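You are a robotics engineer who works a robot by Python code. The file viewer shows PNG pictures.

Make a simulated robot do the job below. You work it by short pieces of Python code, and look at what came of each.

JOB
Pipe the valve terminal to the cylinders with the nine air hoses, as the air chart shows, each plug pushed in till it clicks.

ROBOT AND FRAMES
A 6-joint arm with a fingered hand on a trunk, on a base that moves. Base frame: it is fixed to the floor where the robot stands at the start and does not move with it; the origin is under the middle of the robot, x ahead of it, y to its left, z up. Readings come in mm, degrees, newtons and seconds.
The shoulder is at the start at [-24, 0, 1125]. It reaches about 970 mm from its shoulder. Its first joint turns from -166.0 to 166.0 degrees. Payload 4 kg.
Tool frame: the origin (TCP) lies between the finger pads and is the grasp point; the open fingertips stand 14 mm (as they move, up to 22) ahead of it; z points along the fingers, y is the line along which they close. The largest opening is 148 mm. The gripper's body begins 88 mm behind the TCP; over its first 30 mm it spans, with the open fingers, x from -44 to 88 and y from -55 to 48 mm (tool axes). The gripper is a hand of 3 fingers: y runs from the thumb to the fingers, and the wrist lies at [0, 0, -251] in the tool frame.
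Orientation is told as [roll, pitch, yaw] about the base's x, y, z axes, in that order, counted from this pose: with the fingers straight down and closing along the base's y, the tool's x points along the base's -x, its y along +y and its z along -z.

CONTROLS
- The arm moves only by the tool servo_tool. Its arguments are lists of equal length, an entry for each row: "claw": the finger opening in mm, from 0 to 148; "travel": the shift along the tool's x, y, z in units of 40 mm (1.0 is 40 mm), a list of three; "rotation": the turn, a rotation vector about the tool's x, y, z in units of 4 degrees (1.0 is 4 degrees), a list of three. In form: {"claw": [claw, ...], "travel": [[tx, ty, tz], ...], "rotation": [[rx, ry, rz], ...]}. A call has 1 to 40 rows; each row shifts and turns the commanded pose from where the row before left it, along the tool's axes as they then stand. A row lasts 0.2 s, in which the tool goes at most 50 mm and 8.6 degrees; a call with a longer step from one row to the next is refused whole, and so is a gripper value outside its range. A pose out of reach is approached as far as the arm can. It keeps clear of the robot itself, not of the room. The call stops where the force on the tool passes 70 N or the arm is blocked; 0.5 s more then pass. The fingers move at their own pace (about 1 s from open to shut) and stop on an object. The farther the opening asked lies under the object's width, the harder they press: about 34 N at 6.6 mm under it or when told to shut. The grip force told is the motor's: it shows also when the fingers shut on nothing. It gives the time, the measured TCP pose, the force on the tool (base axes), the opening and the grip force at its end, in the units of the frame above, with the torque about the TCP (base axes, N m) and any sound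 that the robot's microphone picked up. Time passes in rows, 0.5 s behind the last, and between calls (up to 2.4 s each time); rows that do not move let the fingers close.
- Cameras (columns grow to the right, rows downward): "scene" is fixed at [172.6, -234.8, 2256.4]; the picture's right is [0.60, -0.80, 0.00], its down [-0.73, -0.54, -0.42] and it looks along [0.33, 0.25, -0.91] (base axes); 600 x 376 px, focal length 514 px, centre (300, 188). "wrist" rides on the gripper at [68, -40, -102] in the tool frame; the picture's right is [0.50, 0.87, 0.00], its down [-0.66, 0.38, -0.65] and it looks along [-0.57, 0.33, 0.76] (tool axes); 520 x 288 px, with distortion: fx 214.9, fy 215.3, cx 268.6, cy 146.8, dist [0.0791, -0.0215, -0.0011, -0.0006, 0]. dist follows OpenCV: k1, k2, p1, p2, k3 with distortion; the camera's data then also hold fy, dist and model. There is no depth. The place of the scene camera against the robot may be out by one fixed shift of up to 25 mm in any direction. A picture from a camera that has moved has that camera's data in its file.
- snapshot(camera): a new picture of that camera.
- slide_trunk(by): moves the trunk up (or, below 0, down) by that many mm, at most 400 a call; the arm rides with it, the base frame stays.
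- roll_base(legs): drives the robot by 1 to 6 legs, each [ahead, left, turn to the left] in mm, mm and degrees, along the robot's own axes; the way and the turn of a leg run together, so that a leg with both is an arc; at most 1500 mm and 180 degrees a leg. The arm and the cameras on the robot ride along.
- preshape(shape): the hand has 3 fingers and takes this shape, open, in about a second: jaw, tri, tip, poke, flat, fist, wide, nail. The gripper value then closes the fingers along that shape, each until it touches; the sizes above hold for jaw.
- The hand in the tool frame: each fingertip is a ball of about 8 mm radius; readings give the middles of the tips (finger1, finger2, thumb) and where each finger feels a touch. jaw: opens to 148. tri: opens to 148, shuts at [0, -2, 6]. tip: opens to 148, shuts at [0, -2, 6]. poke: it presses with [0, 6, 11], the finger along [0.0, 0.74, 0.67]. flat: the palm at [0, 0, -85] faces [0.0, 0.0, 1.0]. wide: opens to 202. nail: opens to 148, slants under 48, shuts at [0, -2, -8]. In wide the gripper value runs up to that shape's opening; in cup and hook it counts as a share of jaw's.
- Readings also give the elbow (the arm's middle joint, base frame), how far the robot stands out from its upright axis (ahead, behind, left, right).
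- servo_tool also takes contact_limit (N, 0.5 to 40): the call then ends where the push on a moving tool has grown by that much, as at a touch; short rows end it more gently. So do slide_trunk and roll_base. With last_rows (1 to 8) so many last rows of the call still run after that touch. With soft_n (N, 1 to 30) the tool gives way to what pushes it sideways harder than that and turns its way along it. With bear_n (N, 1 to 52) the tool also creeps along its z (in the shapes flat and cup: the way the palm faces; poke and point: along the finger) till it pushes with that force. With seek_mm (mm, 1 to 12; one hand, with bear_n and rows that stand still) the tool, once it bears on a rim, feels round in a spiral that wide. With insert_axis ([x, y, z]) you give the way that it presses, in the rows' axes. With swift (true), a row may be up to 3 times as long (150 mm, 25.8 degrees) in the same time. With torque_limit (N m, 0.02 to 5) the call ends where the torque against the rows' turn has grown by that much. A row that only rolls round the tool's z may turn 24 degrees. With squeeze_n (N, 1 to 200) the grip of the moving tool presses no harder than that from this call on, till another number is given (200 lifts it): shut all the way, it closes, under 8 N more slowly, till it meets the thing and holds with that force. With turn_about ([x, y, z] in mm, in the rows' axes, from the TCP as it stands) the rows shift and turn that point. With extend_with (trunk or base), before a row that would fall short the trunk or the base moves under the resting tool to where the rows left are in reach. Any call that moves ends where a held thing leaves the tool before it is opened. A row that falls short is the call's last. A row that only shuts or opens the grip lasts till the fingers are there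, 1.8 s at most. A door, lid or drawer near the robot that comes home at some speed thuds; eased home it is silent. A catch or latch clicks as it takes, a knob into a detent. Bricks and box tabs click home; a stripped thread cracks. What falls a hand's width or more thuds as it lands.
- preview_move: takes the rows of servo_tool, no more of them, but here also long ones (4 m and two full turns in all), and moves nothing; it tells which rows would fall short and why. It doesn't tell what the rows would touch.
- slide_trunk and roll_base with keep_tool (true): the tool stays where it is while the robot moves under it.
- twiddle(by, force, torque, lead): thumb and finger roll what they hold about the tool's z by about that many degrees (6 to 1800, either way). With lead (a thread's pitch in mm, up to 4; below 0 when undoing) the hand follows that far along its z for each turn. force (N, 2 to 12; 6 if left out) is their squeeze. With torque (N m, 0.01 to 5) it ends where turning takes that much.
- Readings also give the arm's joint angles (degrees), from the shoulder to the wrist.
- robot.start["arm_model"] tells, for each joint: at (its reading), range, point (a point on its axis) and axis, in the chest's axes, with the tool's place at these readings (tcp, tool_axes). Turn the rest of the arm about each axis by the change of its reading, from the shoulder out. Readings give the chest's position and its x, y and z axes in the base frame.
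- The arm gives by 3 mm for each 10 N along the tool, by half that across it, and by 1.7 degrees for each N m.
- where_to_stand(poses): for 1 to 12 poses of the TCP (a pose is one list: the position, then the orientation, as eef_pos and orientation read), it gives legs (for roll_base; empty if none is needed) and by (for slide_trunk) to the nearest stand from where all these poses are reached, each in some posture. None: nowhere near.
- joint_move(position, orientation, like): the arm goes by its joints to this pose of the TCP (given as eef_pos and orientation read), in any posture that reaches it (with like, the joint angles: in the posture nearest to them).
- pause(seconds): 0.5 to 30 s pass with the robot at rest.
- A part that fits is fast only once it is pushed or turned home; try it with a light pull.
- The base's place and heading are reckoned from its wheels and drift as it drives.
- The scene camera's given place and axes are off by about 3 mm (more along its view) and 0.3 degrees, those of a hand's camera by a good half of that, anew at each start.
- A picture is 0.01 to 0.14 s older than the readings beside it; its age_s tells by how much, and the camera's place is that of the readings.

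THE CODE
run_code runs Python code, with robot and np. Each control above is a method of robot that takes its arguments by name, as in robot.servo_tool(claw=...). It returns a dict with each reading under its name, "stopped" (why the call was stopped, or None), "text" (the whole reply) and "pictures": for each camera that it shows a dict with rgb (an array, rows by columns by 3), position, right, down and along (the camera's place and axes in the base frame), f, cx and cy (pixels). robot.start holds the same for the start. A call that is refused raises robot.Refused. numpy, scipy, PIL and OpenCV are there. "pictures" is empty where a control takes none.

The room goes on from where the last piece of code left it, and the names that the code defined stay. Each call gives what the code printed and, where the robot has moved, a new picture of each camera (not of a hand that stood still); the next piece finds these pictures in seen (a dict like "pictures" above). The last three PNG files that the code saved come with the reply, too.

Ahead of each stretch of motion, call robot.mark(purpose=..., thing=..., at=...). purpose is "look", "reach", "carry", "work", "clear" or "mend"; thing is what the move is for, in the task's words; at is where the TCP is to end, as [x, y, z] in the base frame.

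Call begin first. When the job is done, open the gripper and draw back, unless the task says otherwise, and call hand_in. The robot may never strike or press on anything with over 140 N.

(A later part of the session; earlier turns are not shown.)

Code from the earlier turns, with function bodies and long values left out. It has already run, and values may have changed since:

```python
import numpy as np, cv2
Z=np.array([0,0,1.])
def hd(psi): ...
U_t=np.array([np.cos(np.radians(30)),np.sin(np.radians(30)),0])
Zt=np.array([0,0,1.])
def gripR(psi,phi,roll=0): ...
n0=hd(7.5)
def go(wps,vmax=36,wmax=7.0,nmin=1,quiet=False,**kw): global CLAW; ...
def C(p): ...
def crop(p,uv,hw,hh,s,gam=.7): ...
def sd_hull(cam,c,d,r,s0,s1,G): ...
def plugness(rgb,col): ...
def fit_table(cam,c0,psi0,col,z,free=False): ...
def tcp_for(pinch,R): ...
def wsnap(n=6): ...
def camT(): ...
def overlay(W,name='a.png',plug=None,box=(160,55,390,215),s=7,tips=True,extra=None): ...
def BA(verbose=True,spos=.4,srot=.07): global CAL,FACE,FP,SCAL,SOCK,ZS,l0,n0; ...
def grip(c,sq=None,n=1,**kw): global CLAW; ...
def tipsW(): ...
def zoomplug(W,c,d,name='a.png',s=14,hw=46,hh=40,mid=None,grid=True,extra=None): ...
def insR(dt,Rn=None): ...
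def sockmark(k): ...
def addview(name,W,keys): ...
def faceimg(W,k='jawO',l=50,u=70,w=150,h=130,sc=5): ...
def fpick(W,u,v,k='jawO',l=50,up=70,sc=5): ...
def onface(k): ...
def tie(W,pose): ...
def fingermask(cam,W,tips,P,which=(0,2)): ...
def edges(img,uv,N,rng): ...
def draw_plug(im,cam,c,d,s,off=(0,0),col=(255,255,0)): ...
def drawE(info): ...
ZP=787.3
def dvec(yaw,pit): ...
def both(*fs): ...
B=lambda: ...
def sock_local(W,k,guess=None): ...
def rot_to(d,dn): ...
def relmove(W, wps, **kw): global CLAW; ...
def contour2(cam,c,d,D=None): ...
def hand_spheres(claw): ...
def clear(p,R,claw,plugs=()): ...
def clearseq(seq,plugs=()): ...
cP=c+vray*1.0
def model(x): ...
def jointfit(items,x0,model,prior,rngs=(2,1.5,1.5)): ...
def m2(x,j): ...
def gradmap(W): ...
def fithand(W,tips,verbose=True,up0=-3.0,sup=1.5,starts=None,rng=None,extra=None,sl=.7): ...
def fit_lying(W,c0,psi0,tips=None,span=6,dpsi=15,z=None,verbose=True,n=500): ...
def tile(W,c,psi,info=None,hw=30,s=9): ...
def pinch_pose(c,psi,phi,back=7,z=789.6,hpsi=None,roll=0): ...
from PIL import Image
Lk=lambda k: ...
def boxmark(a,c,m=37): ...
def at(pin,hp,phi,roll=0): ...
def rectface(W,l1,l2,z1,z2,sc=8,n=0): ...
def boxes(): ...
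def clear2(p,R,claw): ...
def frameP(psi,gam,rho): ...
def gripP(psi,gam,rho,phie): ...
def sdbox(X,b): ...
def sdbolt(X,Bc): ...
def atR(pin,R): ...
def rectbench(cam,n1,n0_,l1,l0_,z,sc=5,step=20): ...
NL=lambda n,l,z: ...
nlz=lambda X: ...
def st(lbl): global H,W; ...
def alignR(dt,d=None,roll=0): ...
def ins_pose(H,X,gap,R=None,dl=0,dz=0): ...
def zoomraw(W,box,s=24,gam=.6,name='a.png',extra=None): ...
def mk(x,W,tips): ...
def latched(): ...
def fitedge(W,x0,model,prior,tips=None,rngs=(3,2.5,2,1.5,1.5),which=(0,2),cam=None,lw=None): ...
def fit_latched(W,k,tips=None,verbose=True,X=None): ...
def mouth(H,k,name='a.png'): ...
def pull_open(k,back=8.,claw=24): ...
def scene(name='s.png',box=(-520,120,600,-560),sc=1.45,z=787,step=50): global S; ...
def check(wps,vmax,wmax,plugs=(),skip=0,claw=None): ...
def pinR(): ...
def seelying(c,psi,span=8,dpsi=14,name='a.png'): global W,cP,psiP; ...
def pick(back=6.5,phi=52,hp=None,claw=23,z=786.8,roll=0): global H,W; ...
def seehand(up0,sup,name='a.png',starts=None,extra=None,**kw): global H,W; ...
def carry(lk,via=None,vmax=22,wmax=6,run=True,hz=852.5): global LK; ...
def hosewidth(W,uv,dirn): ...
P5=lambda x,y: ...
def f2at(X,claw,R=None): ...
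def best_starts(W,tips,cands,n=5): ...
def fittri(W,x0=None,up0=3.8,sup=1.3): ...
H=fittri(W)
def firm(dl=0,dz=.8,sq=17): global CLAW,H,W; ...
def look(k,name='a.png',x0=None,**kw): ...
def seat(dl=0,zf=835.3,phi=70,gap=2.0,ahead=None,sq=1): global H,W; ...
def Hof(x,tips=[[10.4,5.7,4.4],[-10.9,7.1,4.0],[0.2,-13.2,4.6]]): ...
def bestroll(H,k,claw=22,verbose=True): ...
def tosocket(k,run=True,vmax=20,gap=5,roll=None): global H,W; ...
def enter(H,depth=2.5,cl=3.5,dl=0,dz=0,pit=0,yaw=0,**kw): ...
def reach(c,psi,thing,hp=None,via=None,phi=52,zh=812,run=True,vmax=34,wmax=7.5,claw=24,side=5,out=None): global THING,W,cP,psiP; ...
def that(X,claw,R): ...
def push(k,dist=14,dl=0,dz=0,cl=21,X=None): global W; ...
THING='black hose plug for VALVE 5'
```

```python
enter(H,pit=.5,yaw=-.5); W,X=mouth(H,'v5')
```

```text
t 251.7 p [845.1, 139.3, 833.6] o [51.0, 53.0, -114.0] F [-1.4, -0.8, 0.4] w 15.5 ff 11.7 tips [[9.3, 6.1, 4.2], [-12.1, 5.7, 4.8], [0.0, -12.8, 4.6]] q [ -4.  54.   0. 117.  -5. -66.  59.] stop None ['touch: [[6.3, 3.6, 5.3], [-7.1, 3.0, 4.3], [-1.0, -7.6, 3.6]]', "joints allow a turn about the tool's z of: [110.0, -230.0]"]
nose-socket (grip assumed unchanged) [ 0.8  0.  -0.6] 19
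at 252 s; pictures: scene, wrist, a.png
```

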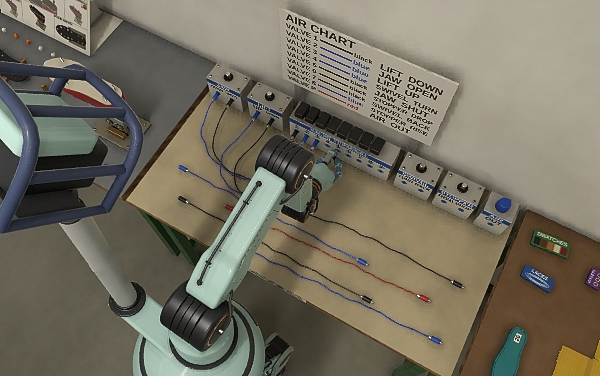

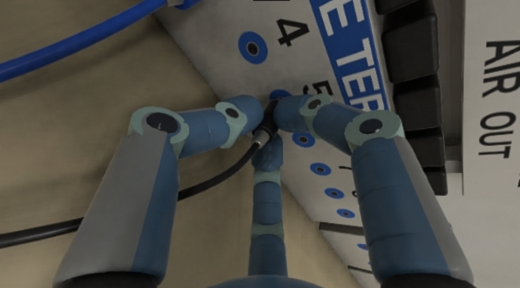

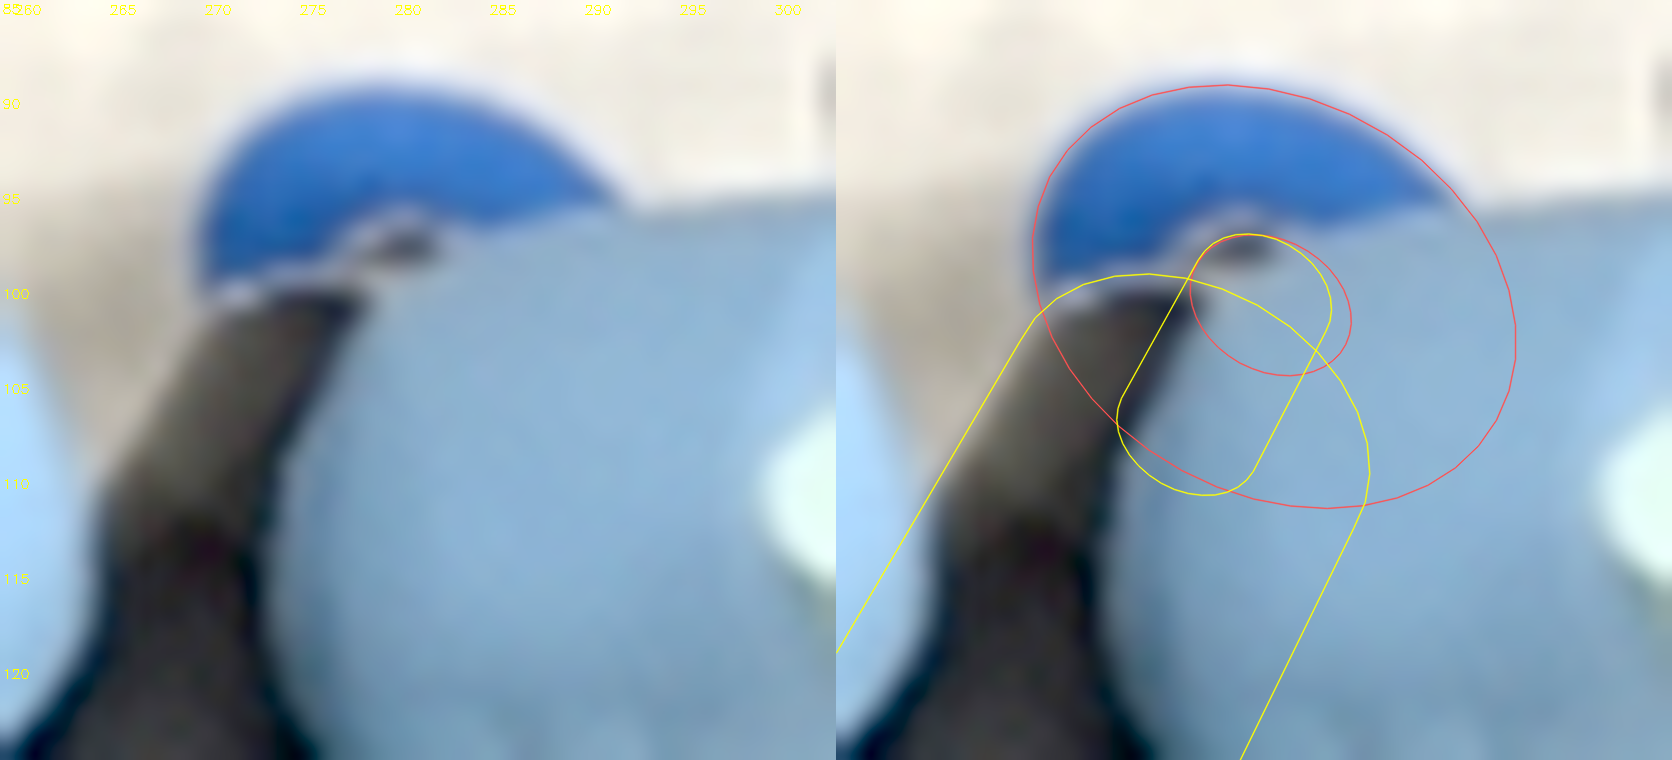

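```python
if push('v5',X=X,dz=.3): scene()
```

```text
t 253.4 p [854.0, 140.3, 834.3] o [50.8, 53.0, -114.1] F [-11.9, -2.9, 1.7] w 16.5 ff 16.8 tips [[9.9, 5.3, 3.8], [-12.1, 4.4, 3.7], [0.2, -12.7, 4.5]] q [ -4.  54.   0. 115.  -5. -64.  60.] stop None ['touch: [[6.2, 4.4, 7.1], [-7.2, 3.1, 2.3], [-1.2, -8.9, 2.8]]', "joints allow a turn about the tool's z of: [110.0, -230.0]", 'heard: snap']
advanced [ 9.  -0.2  0.7] snap True
t 254.9 p [852.7, 141.4, 833.6] o [51.2, 53.2, -113.9] F [6.2, -0.1, -1.8] w 15.5 ff 16.9 tips [[11.2, 5.4, 5.9], [-10.8, 5.8, 4.4], [-0.2, -11.8, 4.8]] q [ -4.  54.   0. 115.  -5. -65.  59.] stop None ['touch: [[5.8, 4.6, 5.5], [-6.5, 4.1, 3.0], [-1.8, -6.5, 3.4]]', "joints allow a turn about the tool's z of: [110.0, -230.0]"]
pull 6.1 N, moved -1.1
t 256.6 p [852.6, 141.5, 833.6] o [50.8, 53.0, -114.0] F [0.0, 0.4, -0.5] w 24.0 ff 0.1 tips [[15.3, 9.1, 5.2], [-15.2, 9.9, 5.0], [0.3, -18.5, 6.0]] q [ -4.  54.   0. 115.  -5. -64.  59.] stop None ['mean force: [0.26, -0.4, 0.2]', "joints allow a turn about the tool's z of: [110.0, -230.0]"]
at 257 s; pictures: scene, wrist, s.png
```

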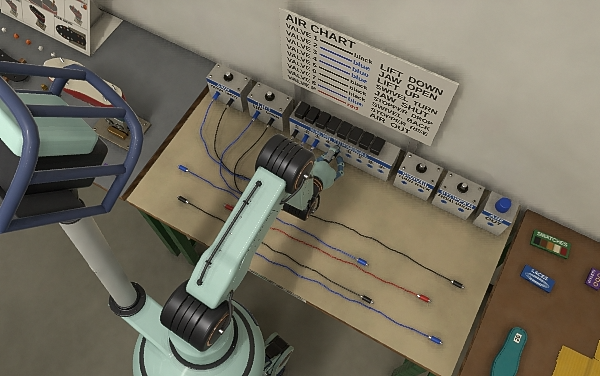

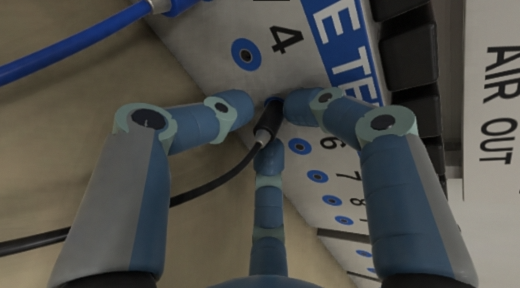

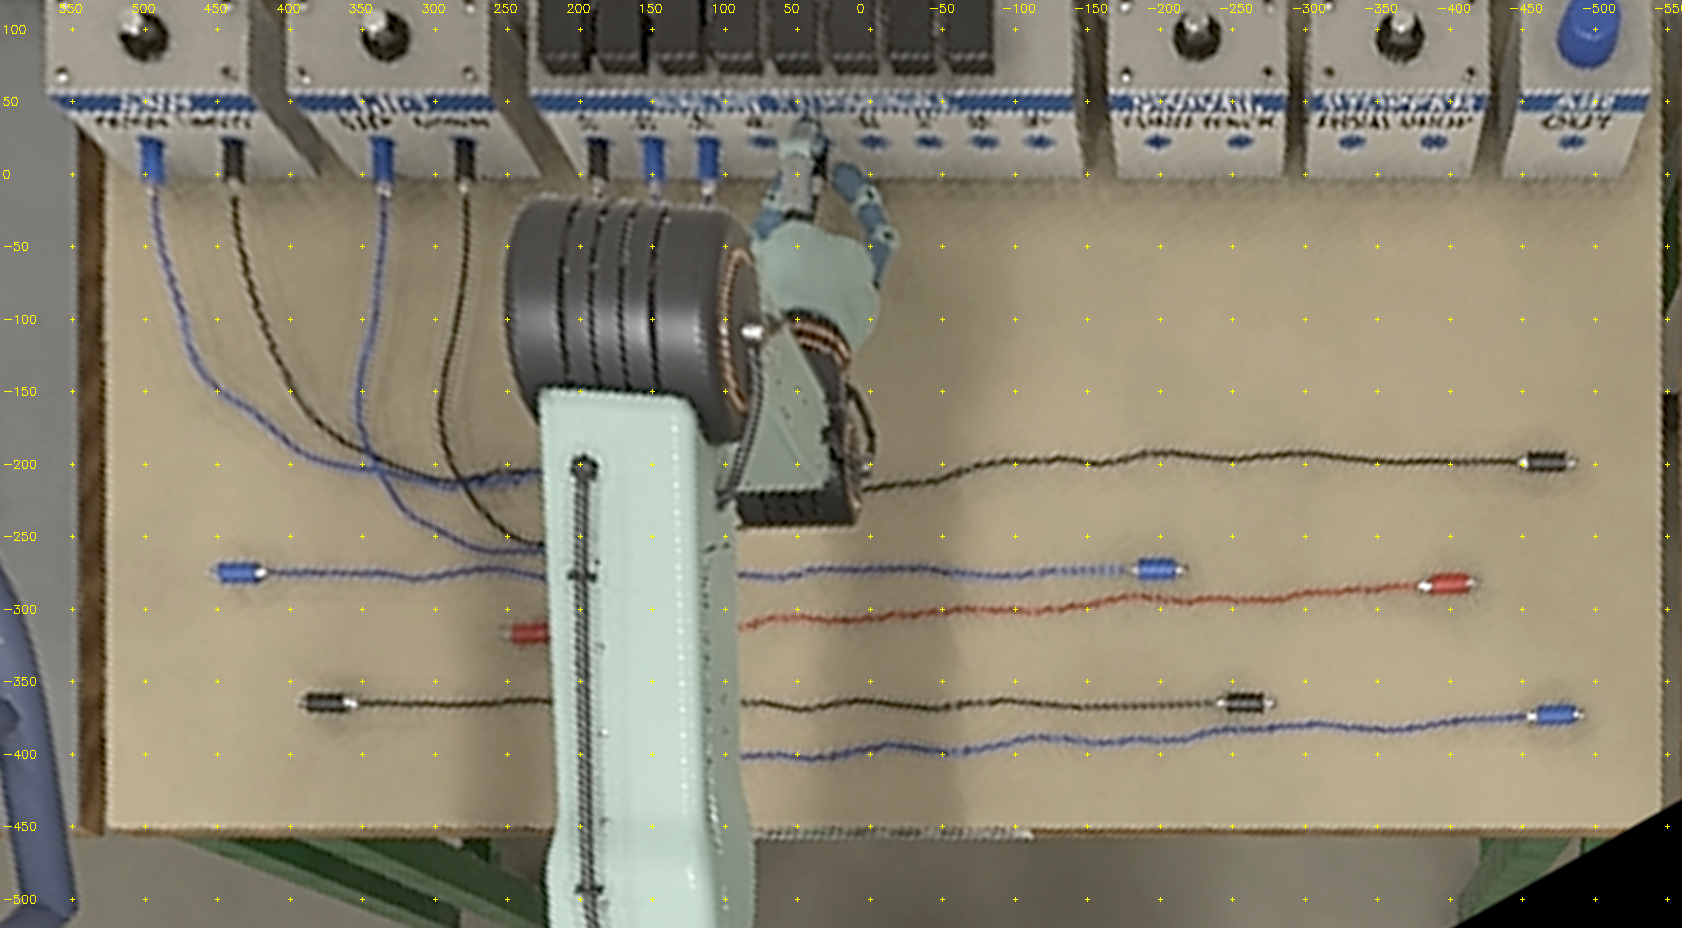

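```python
def reach(c,psi,thing,hp=None,via=None,phi=52,zh=812,run=True,vmax=34,wmax=7.5,claw=24,side=5,out=None,behind=9,zm=858,**kw):
    global W,cP,psiP,THING
    hp=psi if hp is None else hp; THING=thing
    pin,R=pinR(); tgt=c-hd(psi)*behind+hd(psi+90)*side; tgt[2]=zh
    a=pin-n0*12+Z*24; mid=a+(tgt-a)*.65; mid[2]=zm
    if nlz(mid)[0]>-80 and abs(hp)>40: mid=mid+n0*(-80-nlz(mid)[0])
    first=[atR(a,R)+(claw,)] if out is None else [atR(pin+B()@np.array(o,float),R)+(claw,) for o in out]
    wps=first+(via if via is not None else [atR(mid,gripR(7.47+(hp-7.47)*.68,phi+4))+(claw,)])+[atR(tgt,gripR(hp,phi))+(claw,)]
    ok=check(wps,vmax,wmax,latched(),skip=0 if out is not None else 1)
    if not(ok and run): return ok
    robot.mark(purpose='reach',thing=thing,at=[float(x) for x in wps[-1][0]])
    go(wps,vmax=vmax,wmax=wmax)
    seelying(c,psi,**kw); return True
reach(NL(-262,160,ZP),110,'black hose plug for VALVE 6',behind=28,side=0,zh=815,run=False)
```

```text
path rows 16 ikerr 0.0 j5max -58 dq 11 q end [   6.   48.  109. -124.  -60.   75.] box (23.9, 'f10', 0) table (23.1, 'th0', 14) plugs (10.1, 'f20', 0) OK
at 257 s; pictures: none, as the robot has not moved
```

```python
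reach(NL(-262,160,ZP),110,'black hose plug for VALVE 6',behind=28,side=0,zh=815,span=10,dpsi=18)
Image.fromarray(W['rgb'].astype(np.uint8)).resize((1560,864),Image.LANCZOS).save('b.png'); scene()
```

```text
path rows 16 ikerr 0.0 j5max -58 dq 11 q end [   6.   48.  109. -124.  -60.   75.] box (23.9, 'f10', 0) table (23.1, 'th0', 14) plugs (10.1, 'f20', 0) OK
t 260.2 p [605.4, 212.8, 823.8] o [32.7, 42.9, -26.9] F [-0.6, 0.4, -0.7] w 25.1 ff 0.1 tips [[16.6, 10.2, 5.9], [-16.7, 9.8, 5.7], [-0.7, -19.6, 5.8]] q [   6.   48.    0.  110. -124.  -60.   74.] stop None ["joints allow a turn about the tool's z of: [90.0, -240.0]"]
  err [-1.8 -0.5 -0. ] [-0.  -0.1 -0.1] rows 16
lying [598.2 238.9 109.4] sd [0.1 0.1 0.5] score 41.9 from face 262.1
nlz [-262.1  159.1  787.3] diff to guess [-0.1 -0.9  0. ] -0.6
at 260 s; pictures: scene, wrist, a.png, b.png, s.png
```

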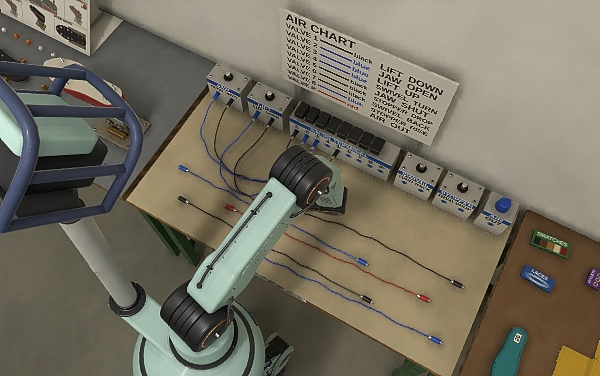

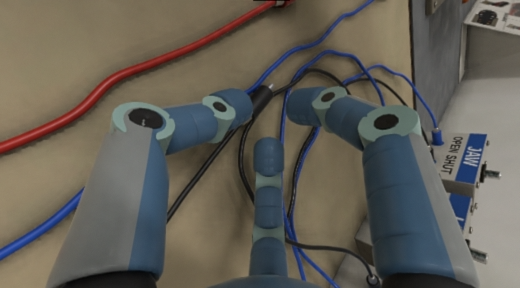

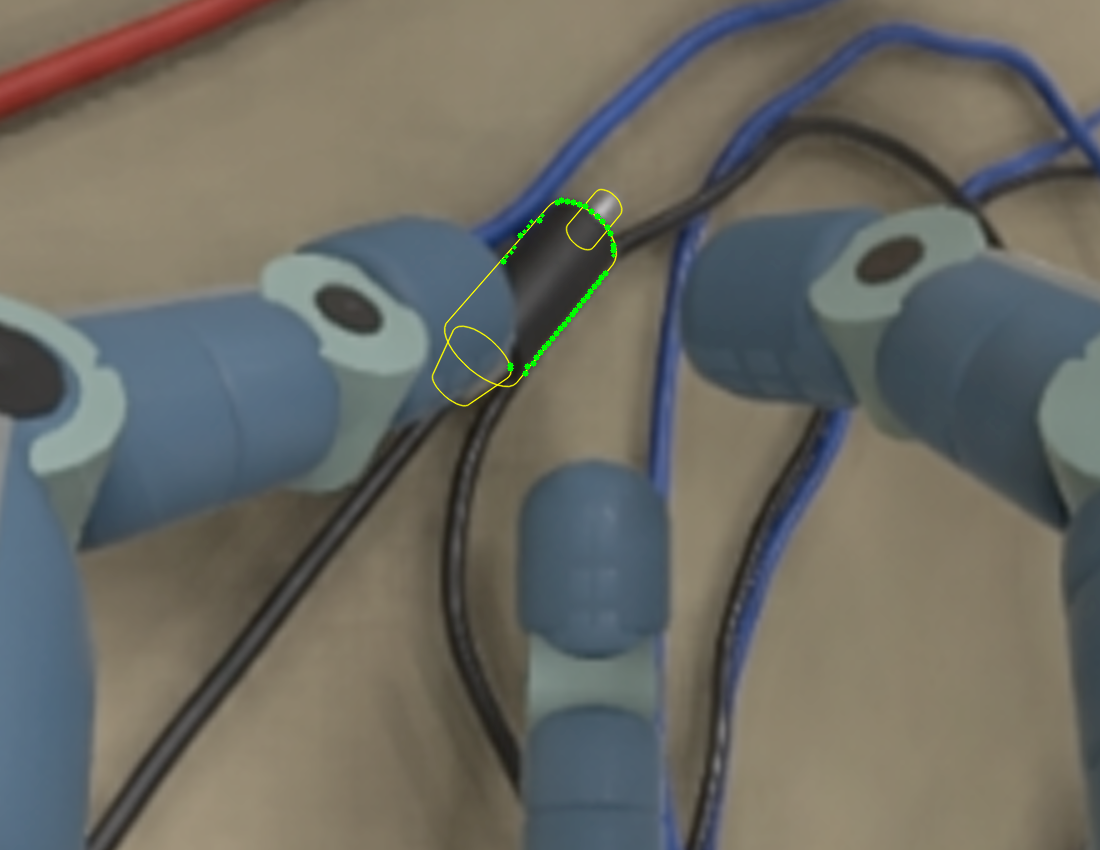

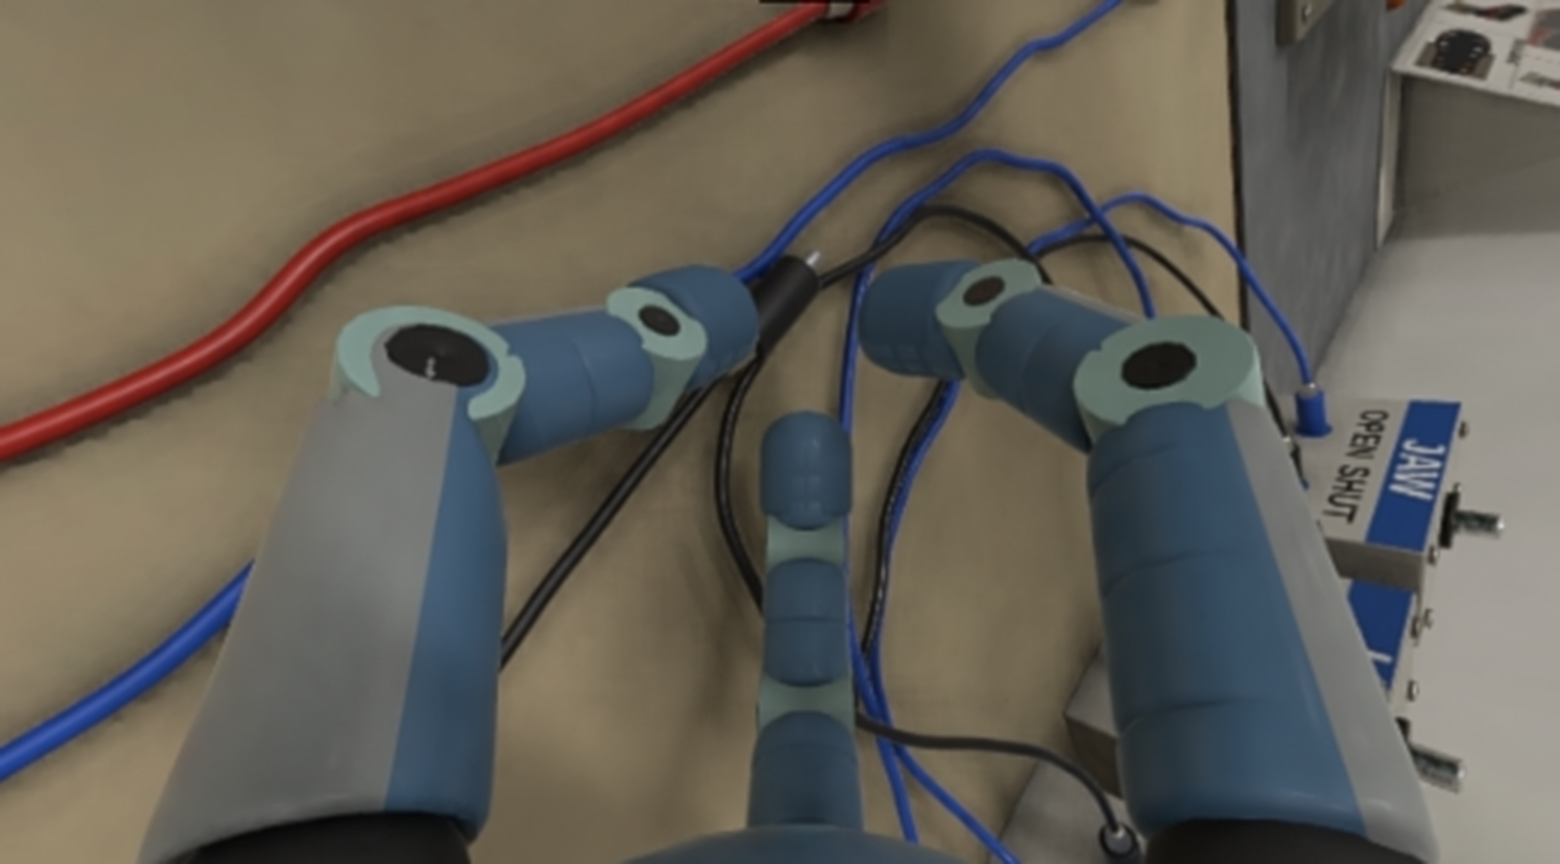

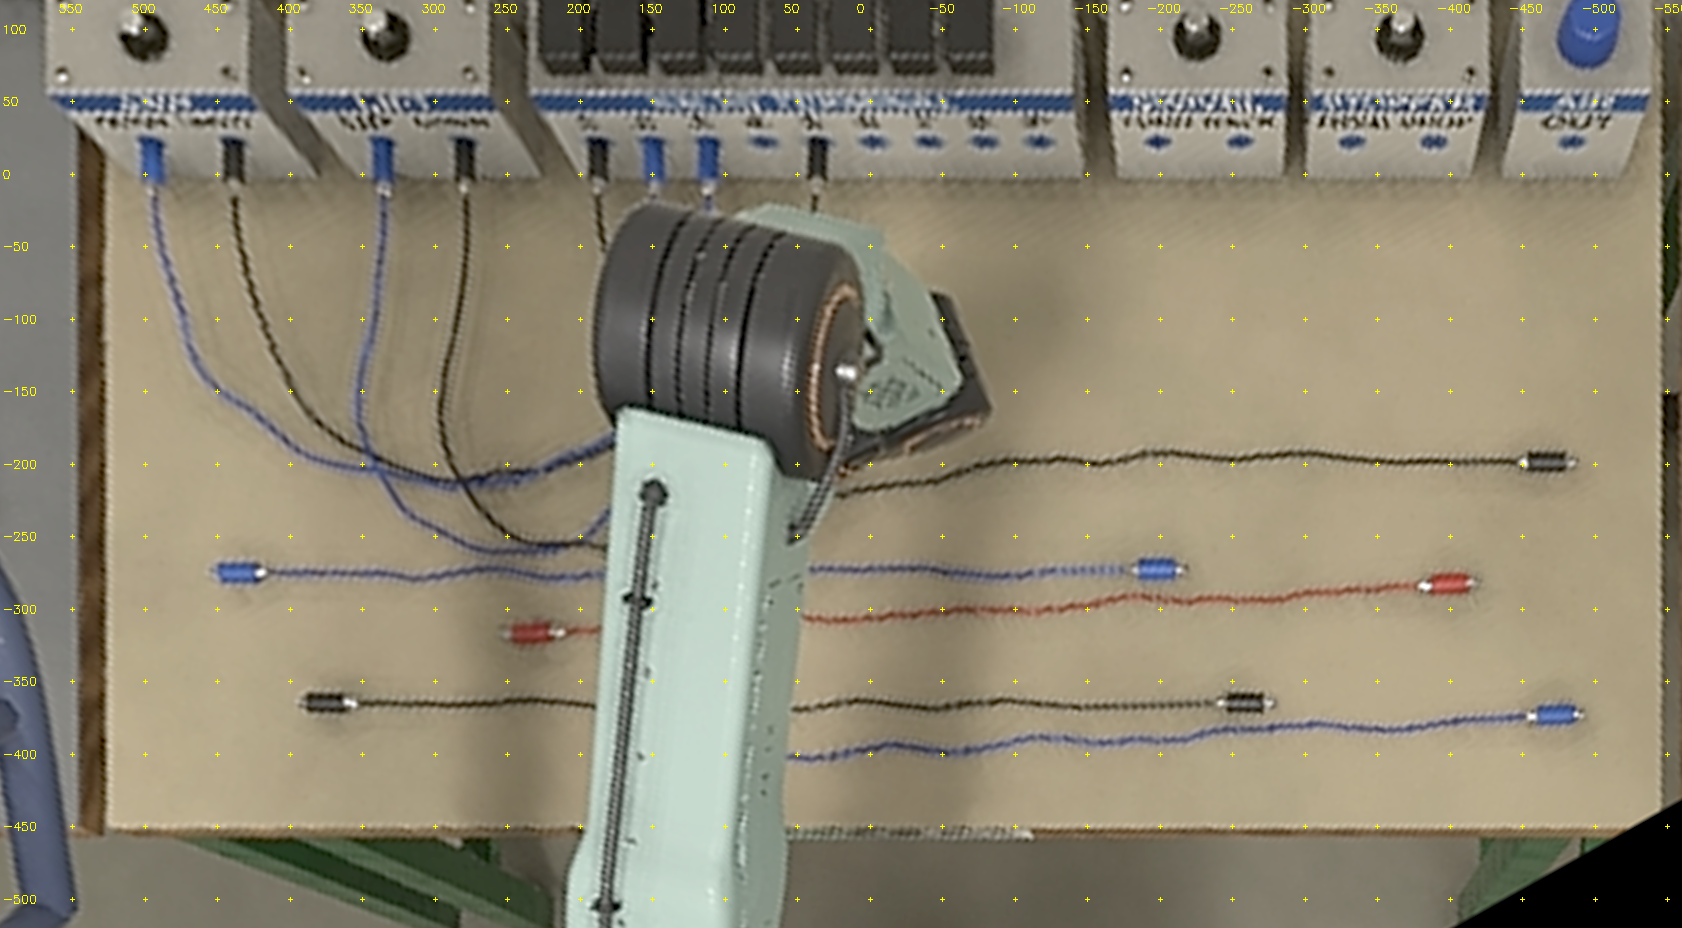

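```python
Image.fromarray(rectbench(C(W),-190,-310,230,50,782.6,8,10)).save('a.png')
print(nlz(tipsW()))
```

```text
[[-261.4  148.6  835.5]
 [-241.5  134.5  812.8]
 [-274.1  126.9  812. ]]
at 260 s; pictures: a.png
```

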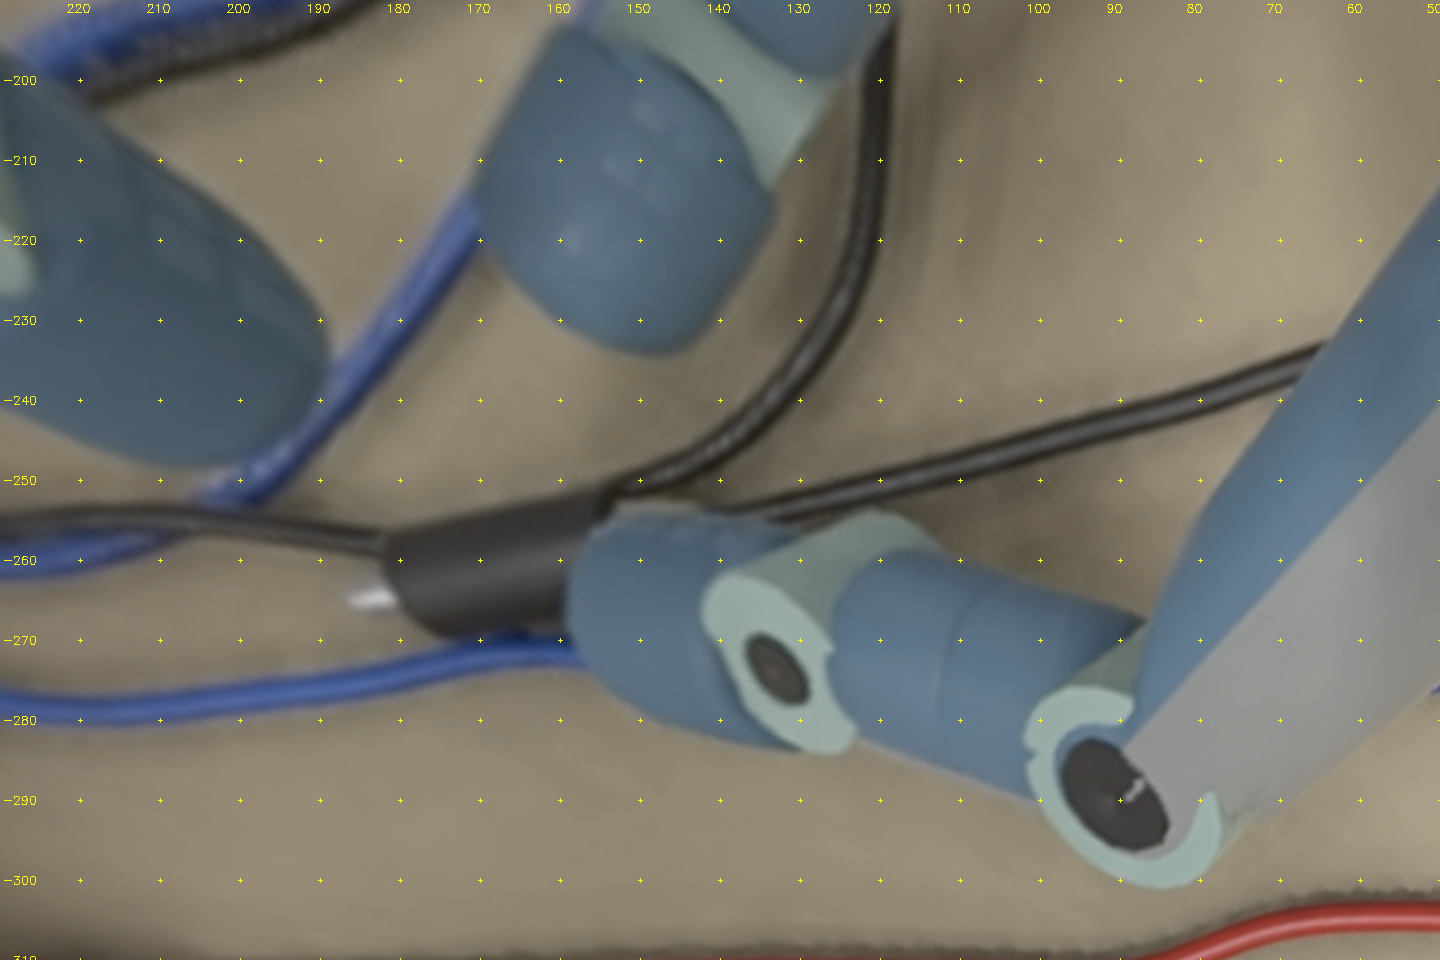

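```python
def pp(back,z,claw,side=0,hp=None,phi=52):
    R=gripR(psiP if hp is None else hp,phi); r=claw/2+8; pin=cP-hd(psiP)*back+hd(psiP+90)*side
    return (np.r_[pin[:2],z]-R@(-U_t*r/2+Zt*6),R,claw)
wps=[pp(42,803,22,-.8),pp(47,790,22,-.8),pp(42,788,22,-.5),pp(25,787.8,22),pp(8.3,787.4,22)]
robot.mark(purpose='reach',thing=THING,at=[float(x) for x in wps[-1][0]])
relmove(W,wps,vmax=7,wmax=4)
seelying(cP,psiP,span=7); print(nlz(tipsW()))
Image.fromarray(W['rgb'].astype(np.uint8)).resize((1560,864),Image.LANCZOS).save('b.png')
```

```text
t 262.8 p [600.8, 230.5, 799.6] o [32.5, 43.5, -27.6] F [-1.0, -1.6, 3.3] w 22.5 ff 0.1 tips [[16.9, 9.0, 5.7], [-16.3, 11.0, 5.6], [0.5, -17.8, 6.0]] q [   4.   52.    0.  109. -121.  -58.   73.] stop None ['touch: [-, -, [-5.4, -18.9, 15.2]]', "joints allow a turn about the tool's z of: [100.0, -240.0]"]
lying [598.4 238.5 114.5] sd [0.1 0.1 0.4] score 41.6 from face 262.0
nlz [-262.   158.7  787.3] diff to guess [ 0.1 -0.3  0. ] 5.1
[[-264.5  166.2  811.3]
 [-243.2  153.2  789.2]
 [-275.9  146.8  789.3]]
at 263 s; pictures: scene, wrist, a.png, b.png
```

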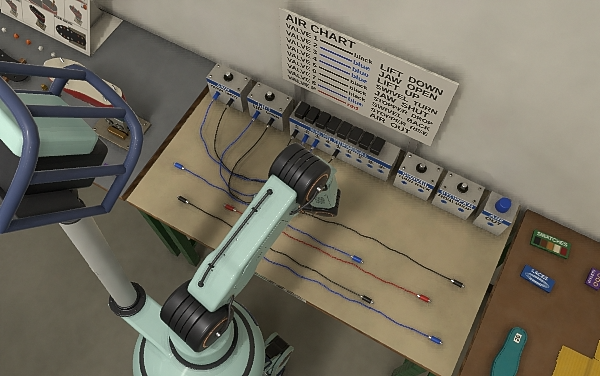

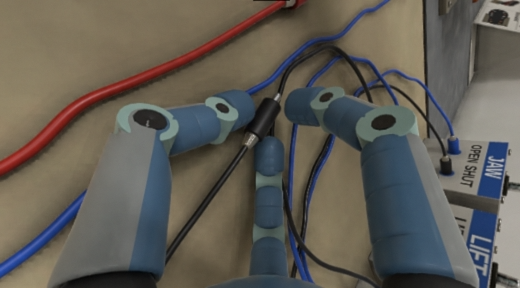

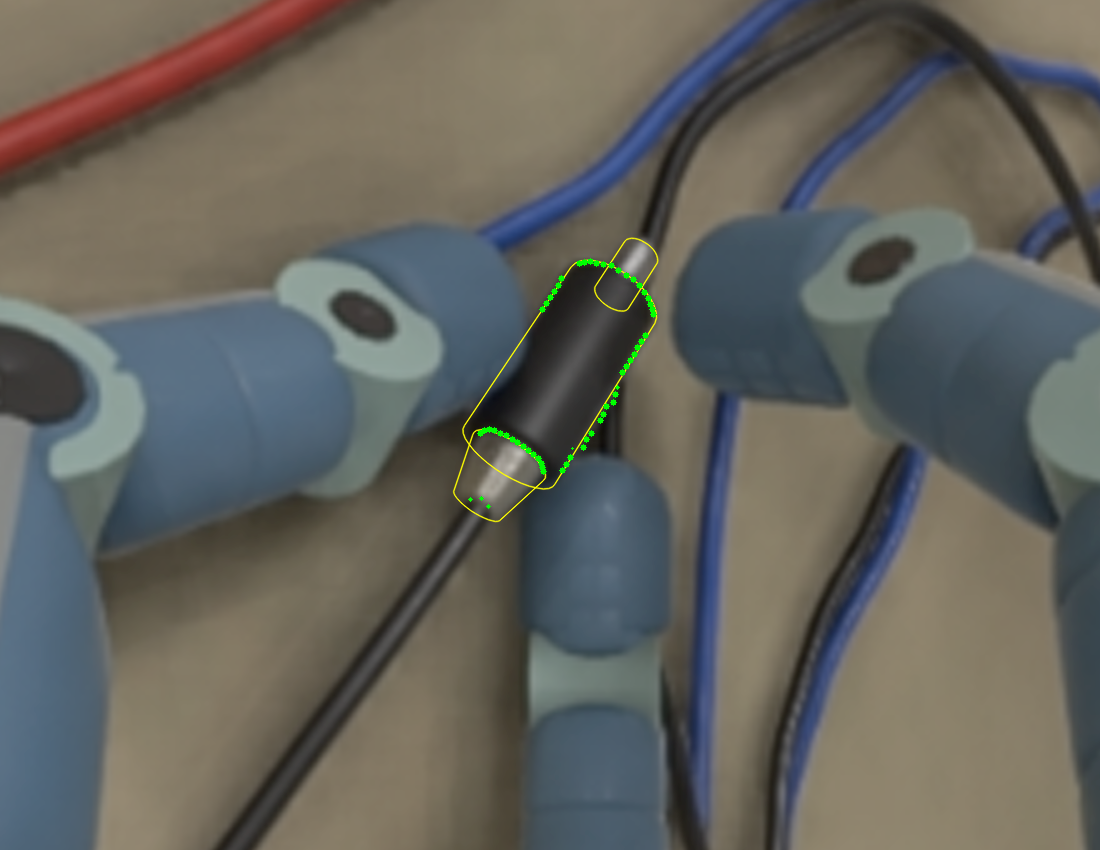

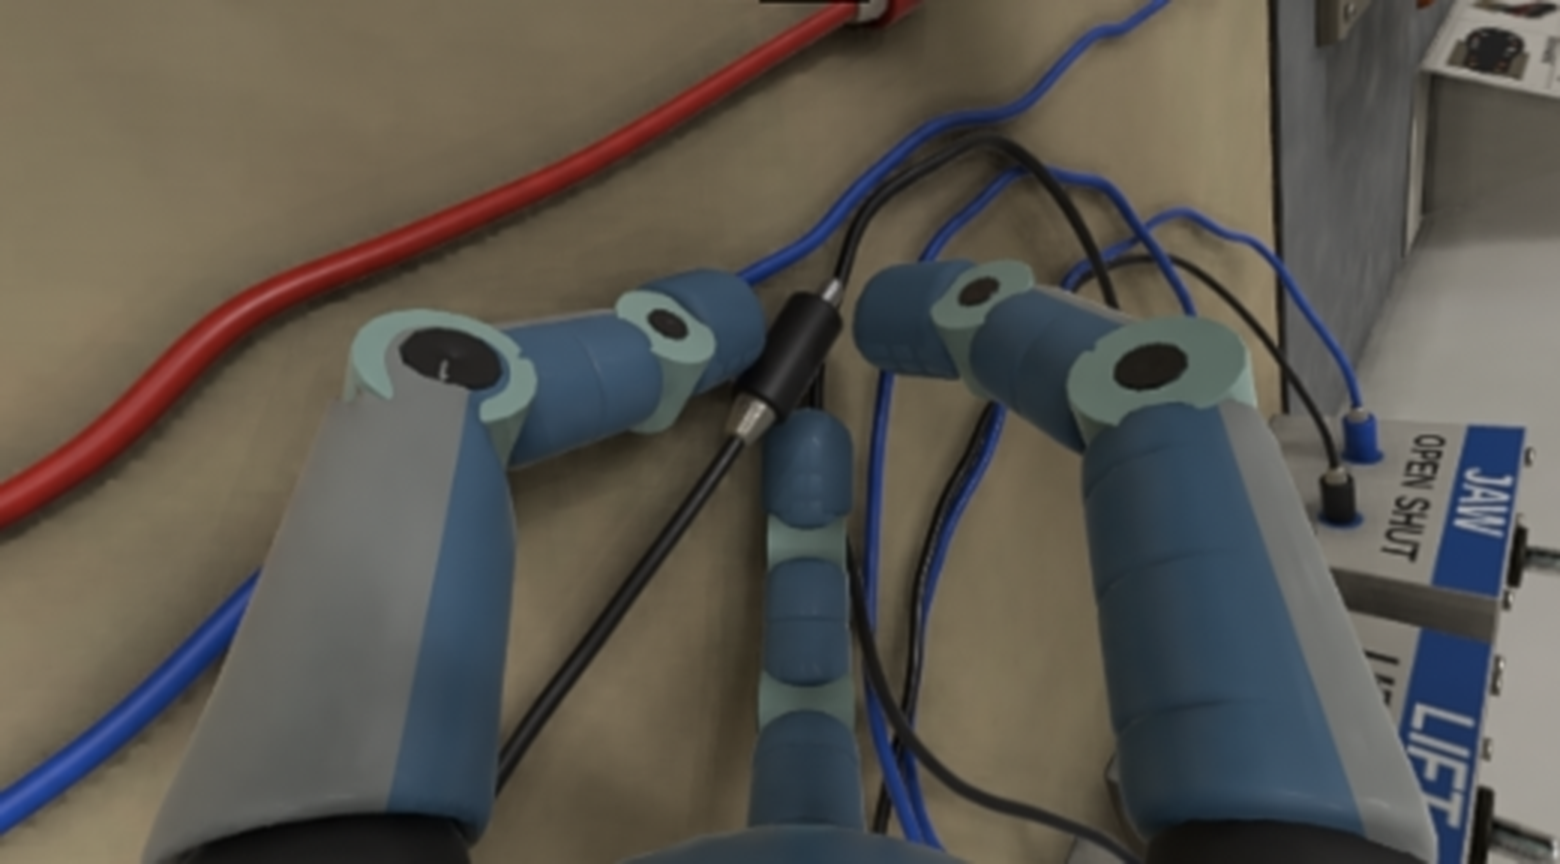

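```python
relmove(W,[pp(7.8,787.0,22,hp=112)],vmax=4,wmax=4)
grip(14,4); seehand(-2.4,1.2)
```

```text
t 263.5 p [600.4, 231.6, 800.0] o [32.7, 42.9, -24.8] F [-0.3, -2.0, 8.0] w 22.5 ff 0.0 tips [[16.9, 9.0, 5.7], [-16.3, 11.0, 5.6], [0.5, -18.9, 5.7]] q [   3.   52.    0.  108. -123.  -58.   73.] stop None ['touch: [-, -, [-4.1, -19.5, 14.8]]', "joints allow a turn about the tool's z of: [100.0, -240.0]"]
t 264.1 p [599.5, 232.8, 796.9] o [32.7, 43.0, -24.8] F [-0.6, -0.4, 2.4] w 18.1 ff 3.6 tips [[10.5, 5.8, 3.0], [-13.5, 7.5, 5.2], [-0.1, -13.9, 4.8]] q [   3.   52.    0.  108. -123.  -58.   73.] stop None ['mean force: [-1.14, -1.24, 4.94]', 'touch: [-, [-11.2, 1.8, 5.7], [-2.8, -11.6, 9.0]]', "joints allow a turn about the tool's z of: [100.0, -240.0]"]
hand fit [ahead,left,up,yaw,pitch] [ 7.3  0.1 -2.6  2.1  2.2] sd [0.4 0.5 0.7 0.7 0.8] score 29.6
  plug [-262.6  159.4  785.9] yaw,pitch [106.6  -0.8] nose [-268.7  179.8  785.7] pair  [-248.5  155.4  787.5] [-273.   149.3  788.4]
crop off (218, 75) scale 7
at 264 s; pictures: scene, wrist, a.png
```

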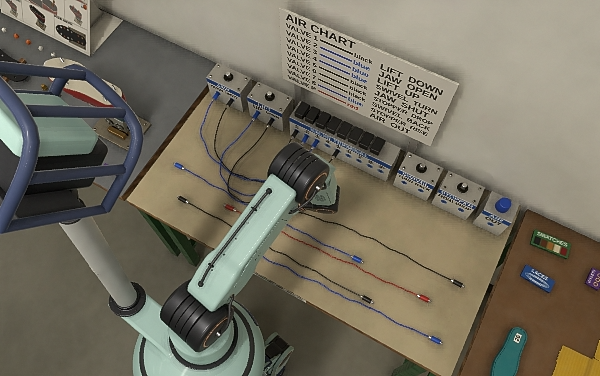

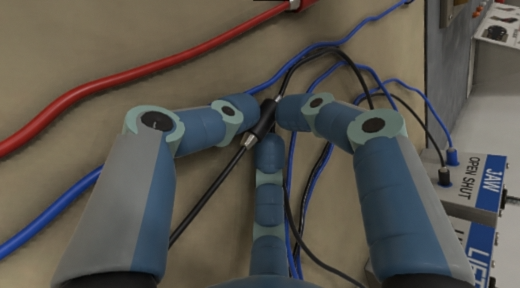

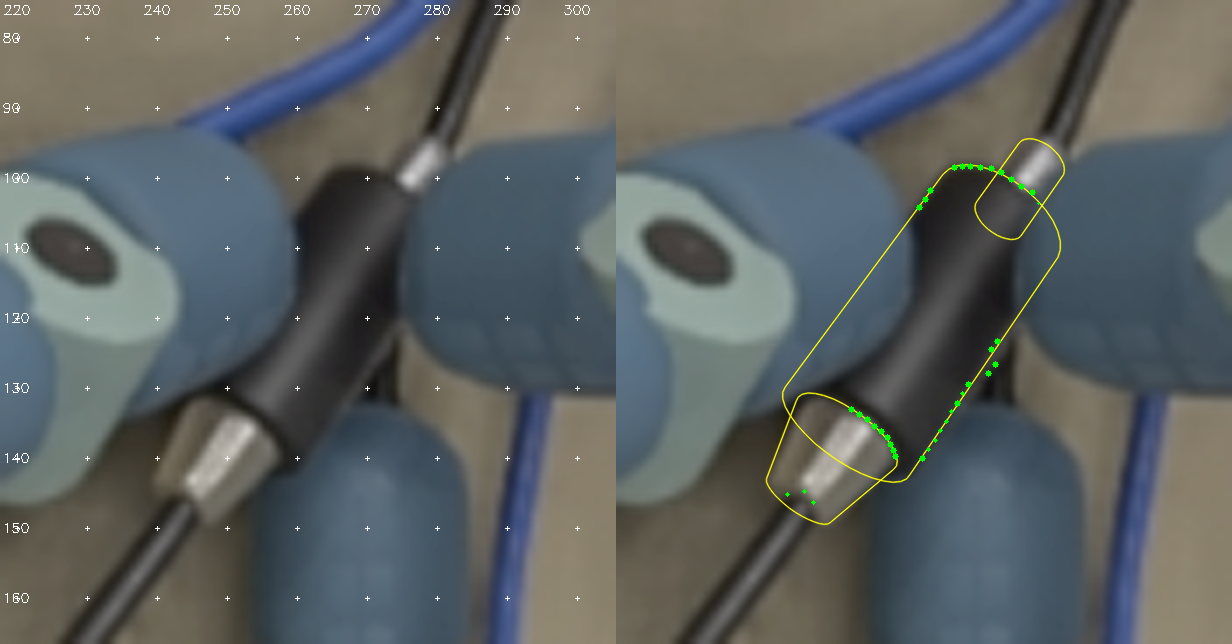

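```python
carry('v5',via=[atR(NL(-232,118,824),gripR(92,53)),atR(NL(-140,58,848),gripR(50,56)),atR(NL(-62,30,856),gripR(17,60))],vmax=21); scene()
```

```text
path rows 20 ikerr 0.0 j5max -55 dq 9 q end [ -4.  46. 120.  -4. -55.  60.] box (16.3, 'f10', 19) table (9.6, 'th0', 0) plugs (11.5, 'f20', 19) OK
t 268.5 p [837.8, 137.4, 864.0] o [43.9, 49.8, -120.6] F [-0.3, -0.5, -1.1] w 16.9 ff 3.1 tips [[9.7, 4.7, 3.3], [-12.9, 9.6, 5.1], [0.8, -14.8, 5.1]] q [ -4.  46.   0. 120.  -4. -56.  59.] stop None ['touch: [-, [-10.0, 2.5, 5.8], [-4.1, -11.0, 7.3]]', "joints allow a turn about the tool's z of: [110.0, -230.0]"]
  err [-0.8  0.6  2.8] [-0.3 -0.3  0. ] rows 20
hand fit [ahead,left,up,yaw,pitch] [ 6.4  1.4 -1.9  3.9  2.7] sd [1.  1.  1.4 1.3 1.9] score 22.4
  plug [-29.3  28.7 854.8] yaw,pitch [4.5 9.9] nose [ -8.4  30.3 858.4] pair  [-36.   12.5 856.1] [-36.4  40.5 855.6]
crop off (218, 73) scale 7
at 269 s; pictures: scene, wrist, a.png, s.png
```

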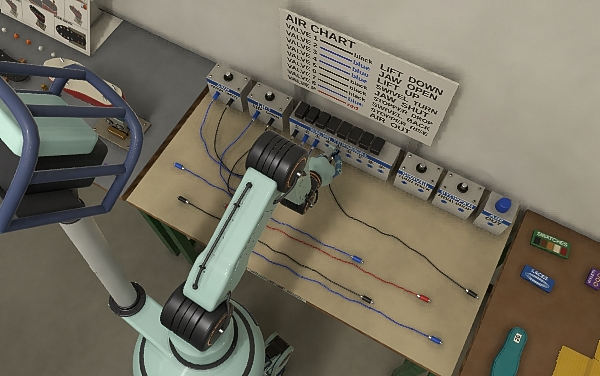

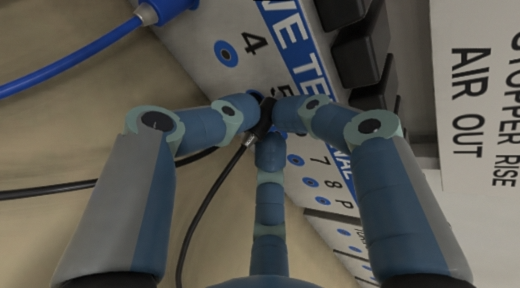

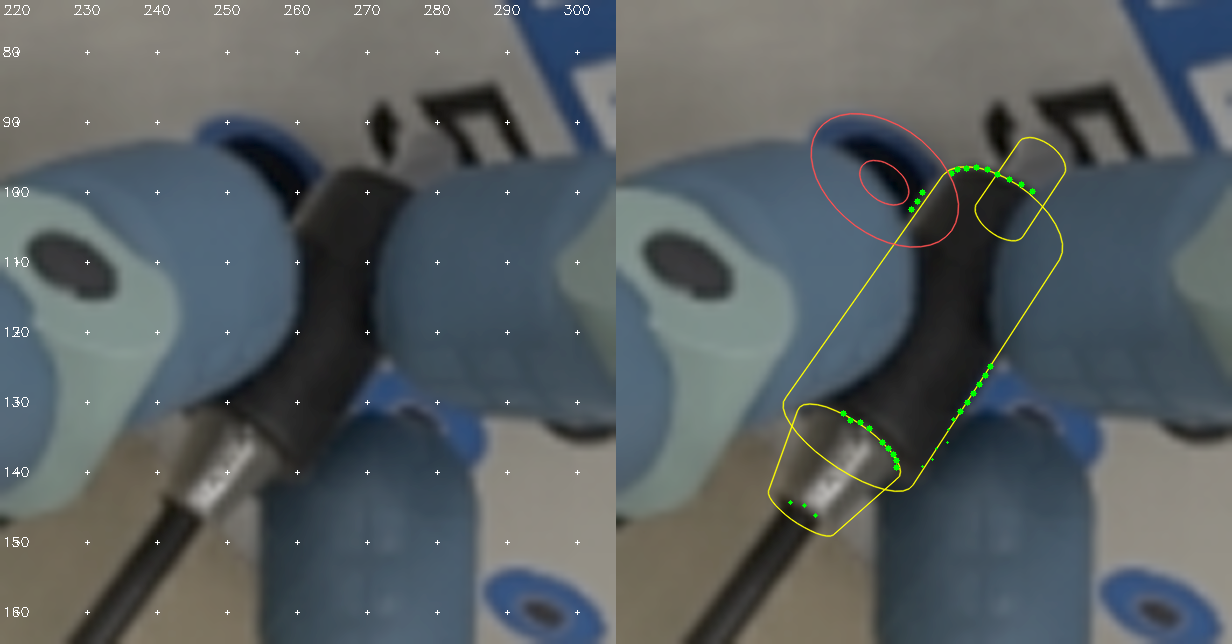

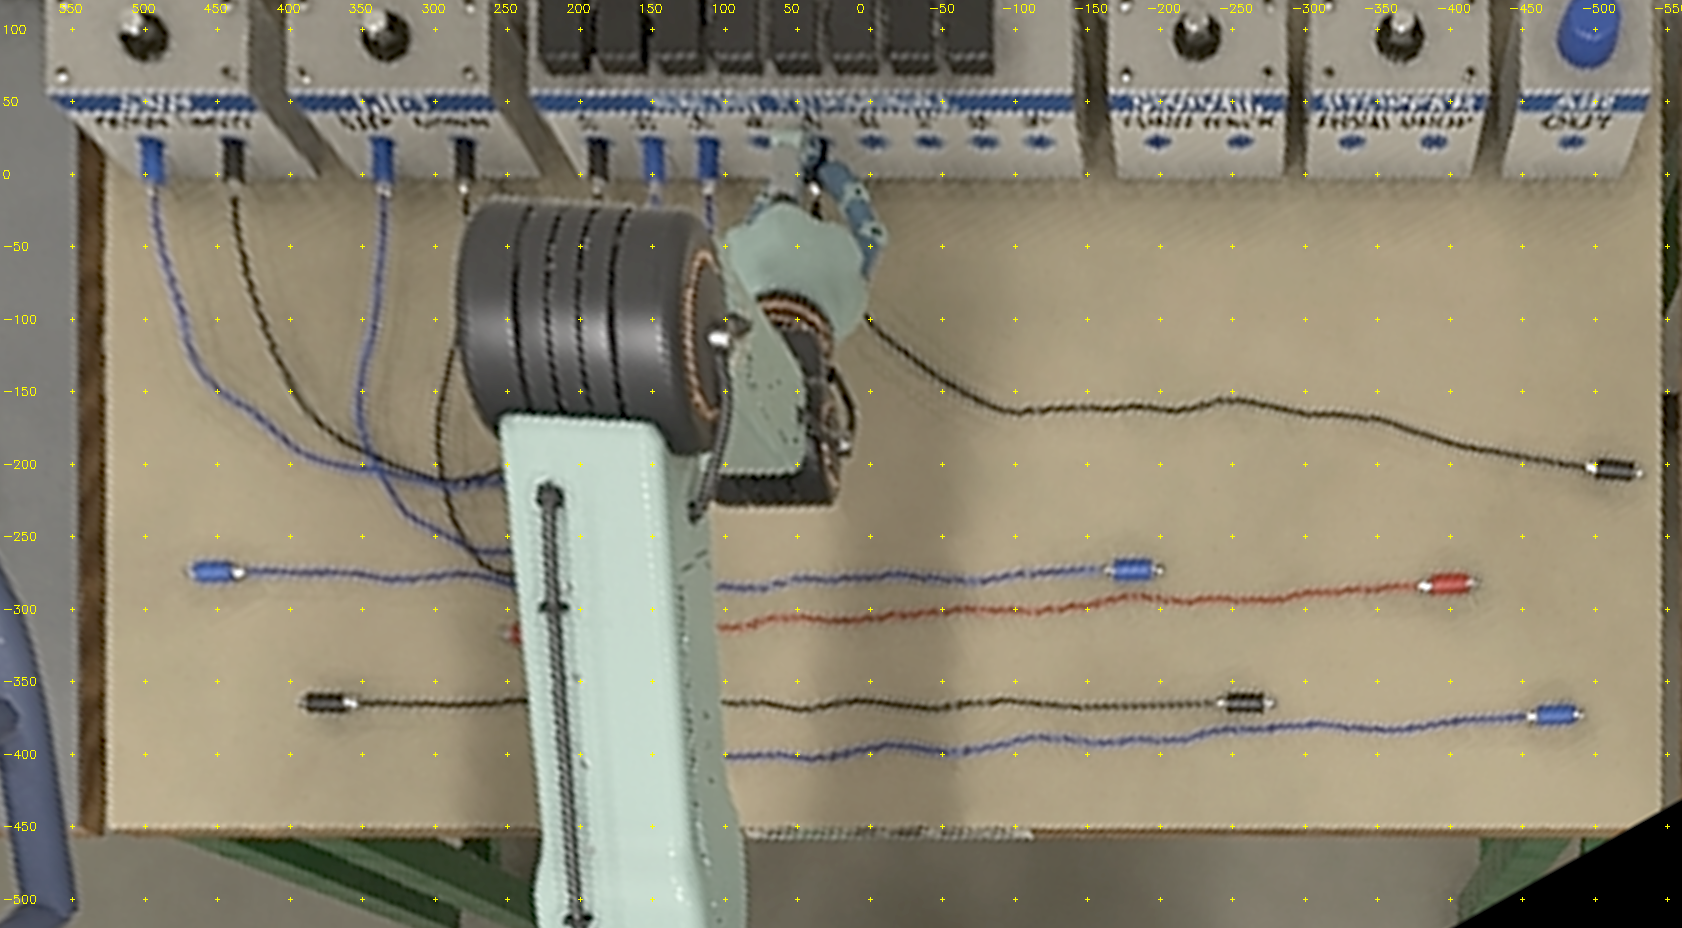

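```python
pz=seat(dl=0.0,ahead=7.4,zf=835.6)
```

```text
t 270.2 p [842.2, 137.1, 844.4] o [53.6, 54.3, -114.9] F [-0.1, -0.1, 0.8] w 15.3 ff 0.9 tips [[12.9, 7.9, 4.3], [-13.4, 7.8, 6.4], [-0.6, -15.1, 6.5]] q [ -5.  53.   0. 118.  -1. -68.  59.] stop None ['touch: [[8.1, 4.3, 9.2], [-8.3, 3.2, 3.5], [-0.6, -8.5, 4.9]]', "joints allow a turn about the tool's z of: [110.0, -230.0]"]
hand fit [ahead,left,up,yaw,pitch] [ 6.2  0.3  6.5  6.2 -3.5] sd [0.6 0.5 0.6 0.6 0.7] score 35.4
  plug [-24.6  27.1 842.4] yaw,pitch [ 4.9 11.1] nose [ -3.8  28.9 846.5] pair  [-30.4  12.9 835. ] [-29.7  39.1 834.6]
crop off (225, 73) scale 7
pair height 834.8
at 270 s; pictures: scene, wrist, a.png
```

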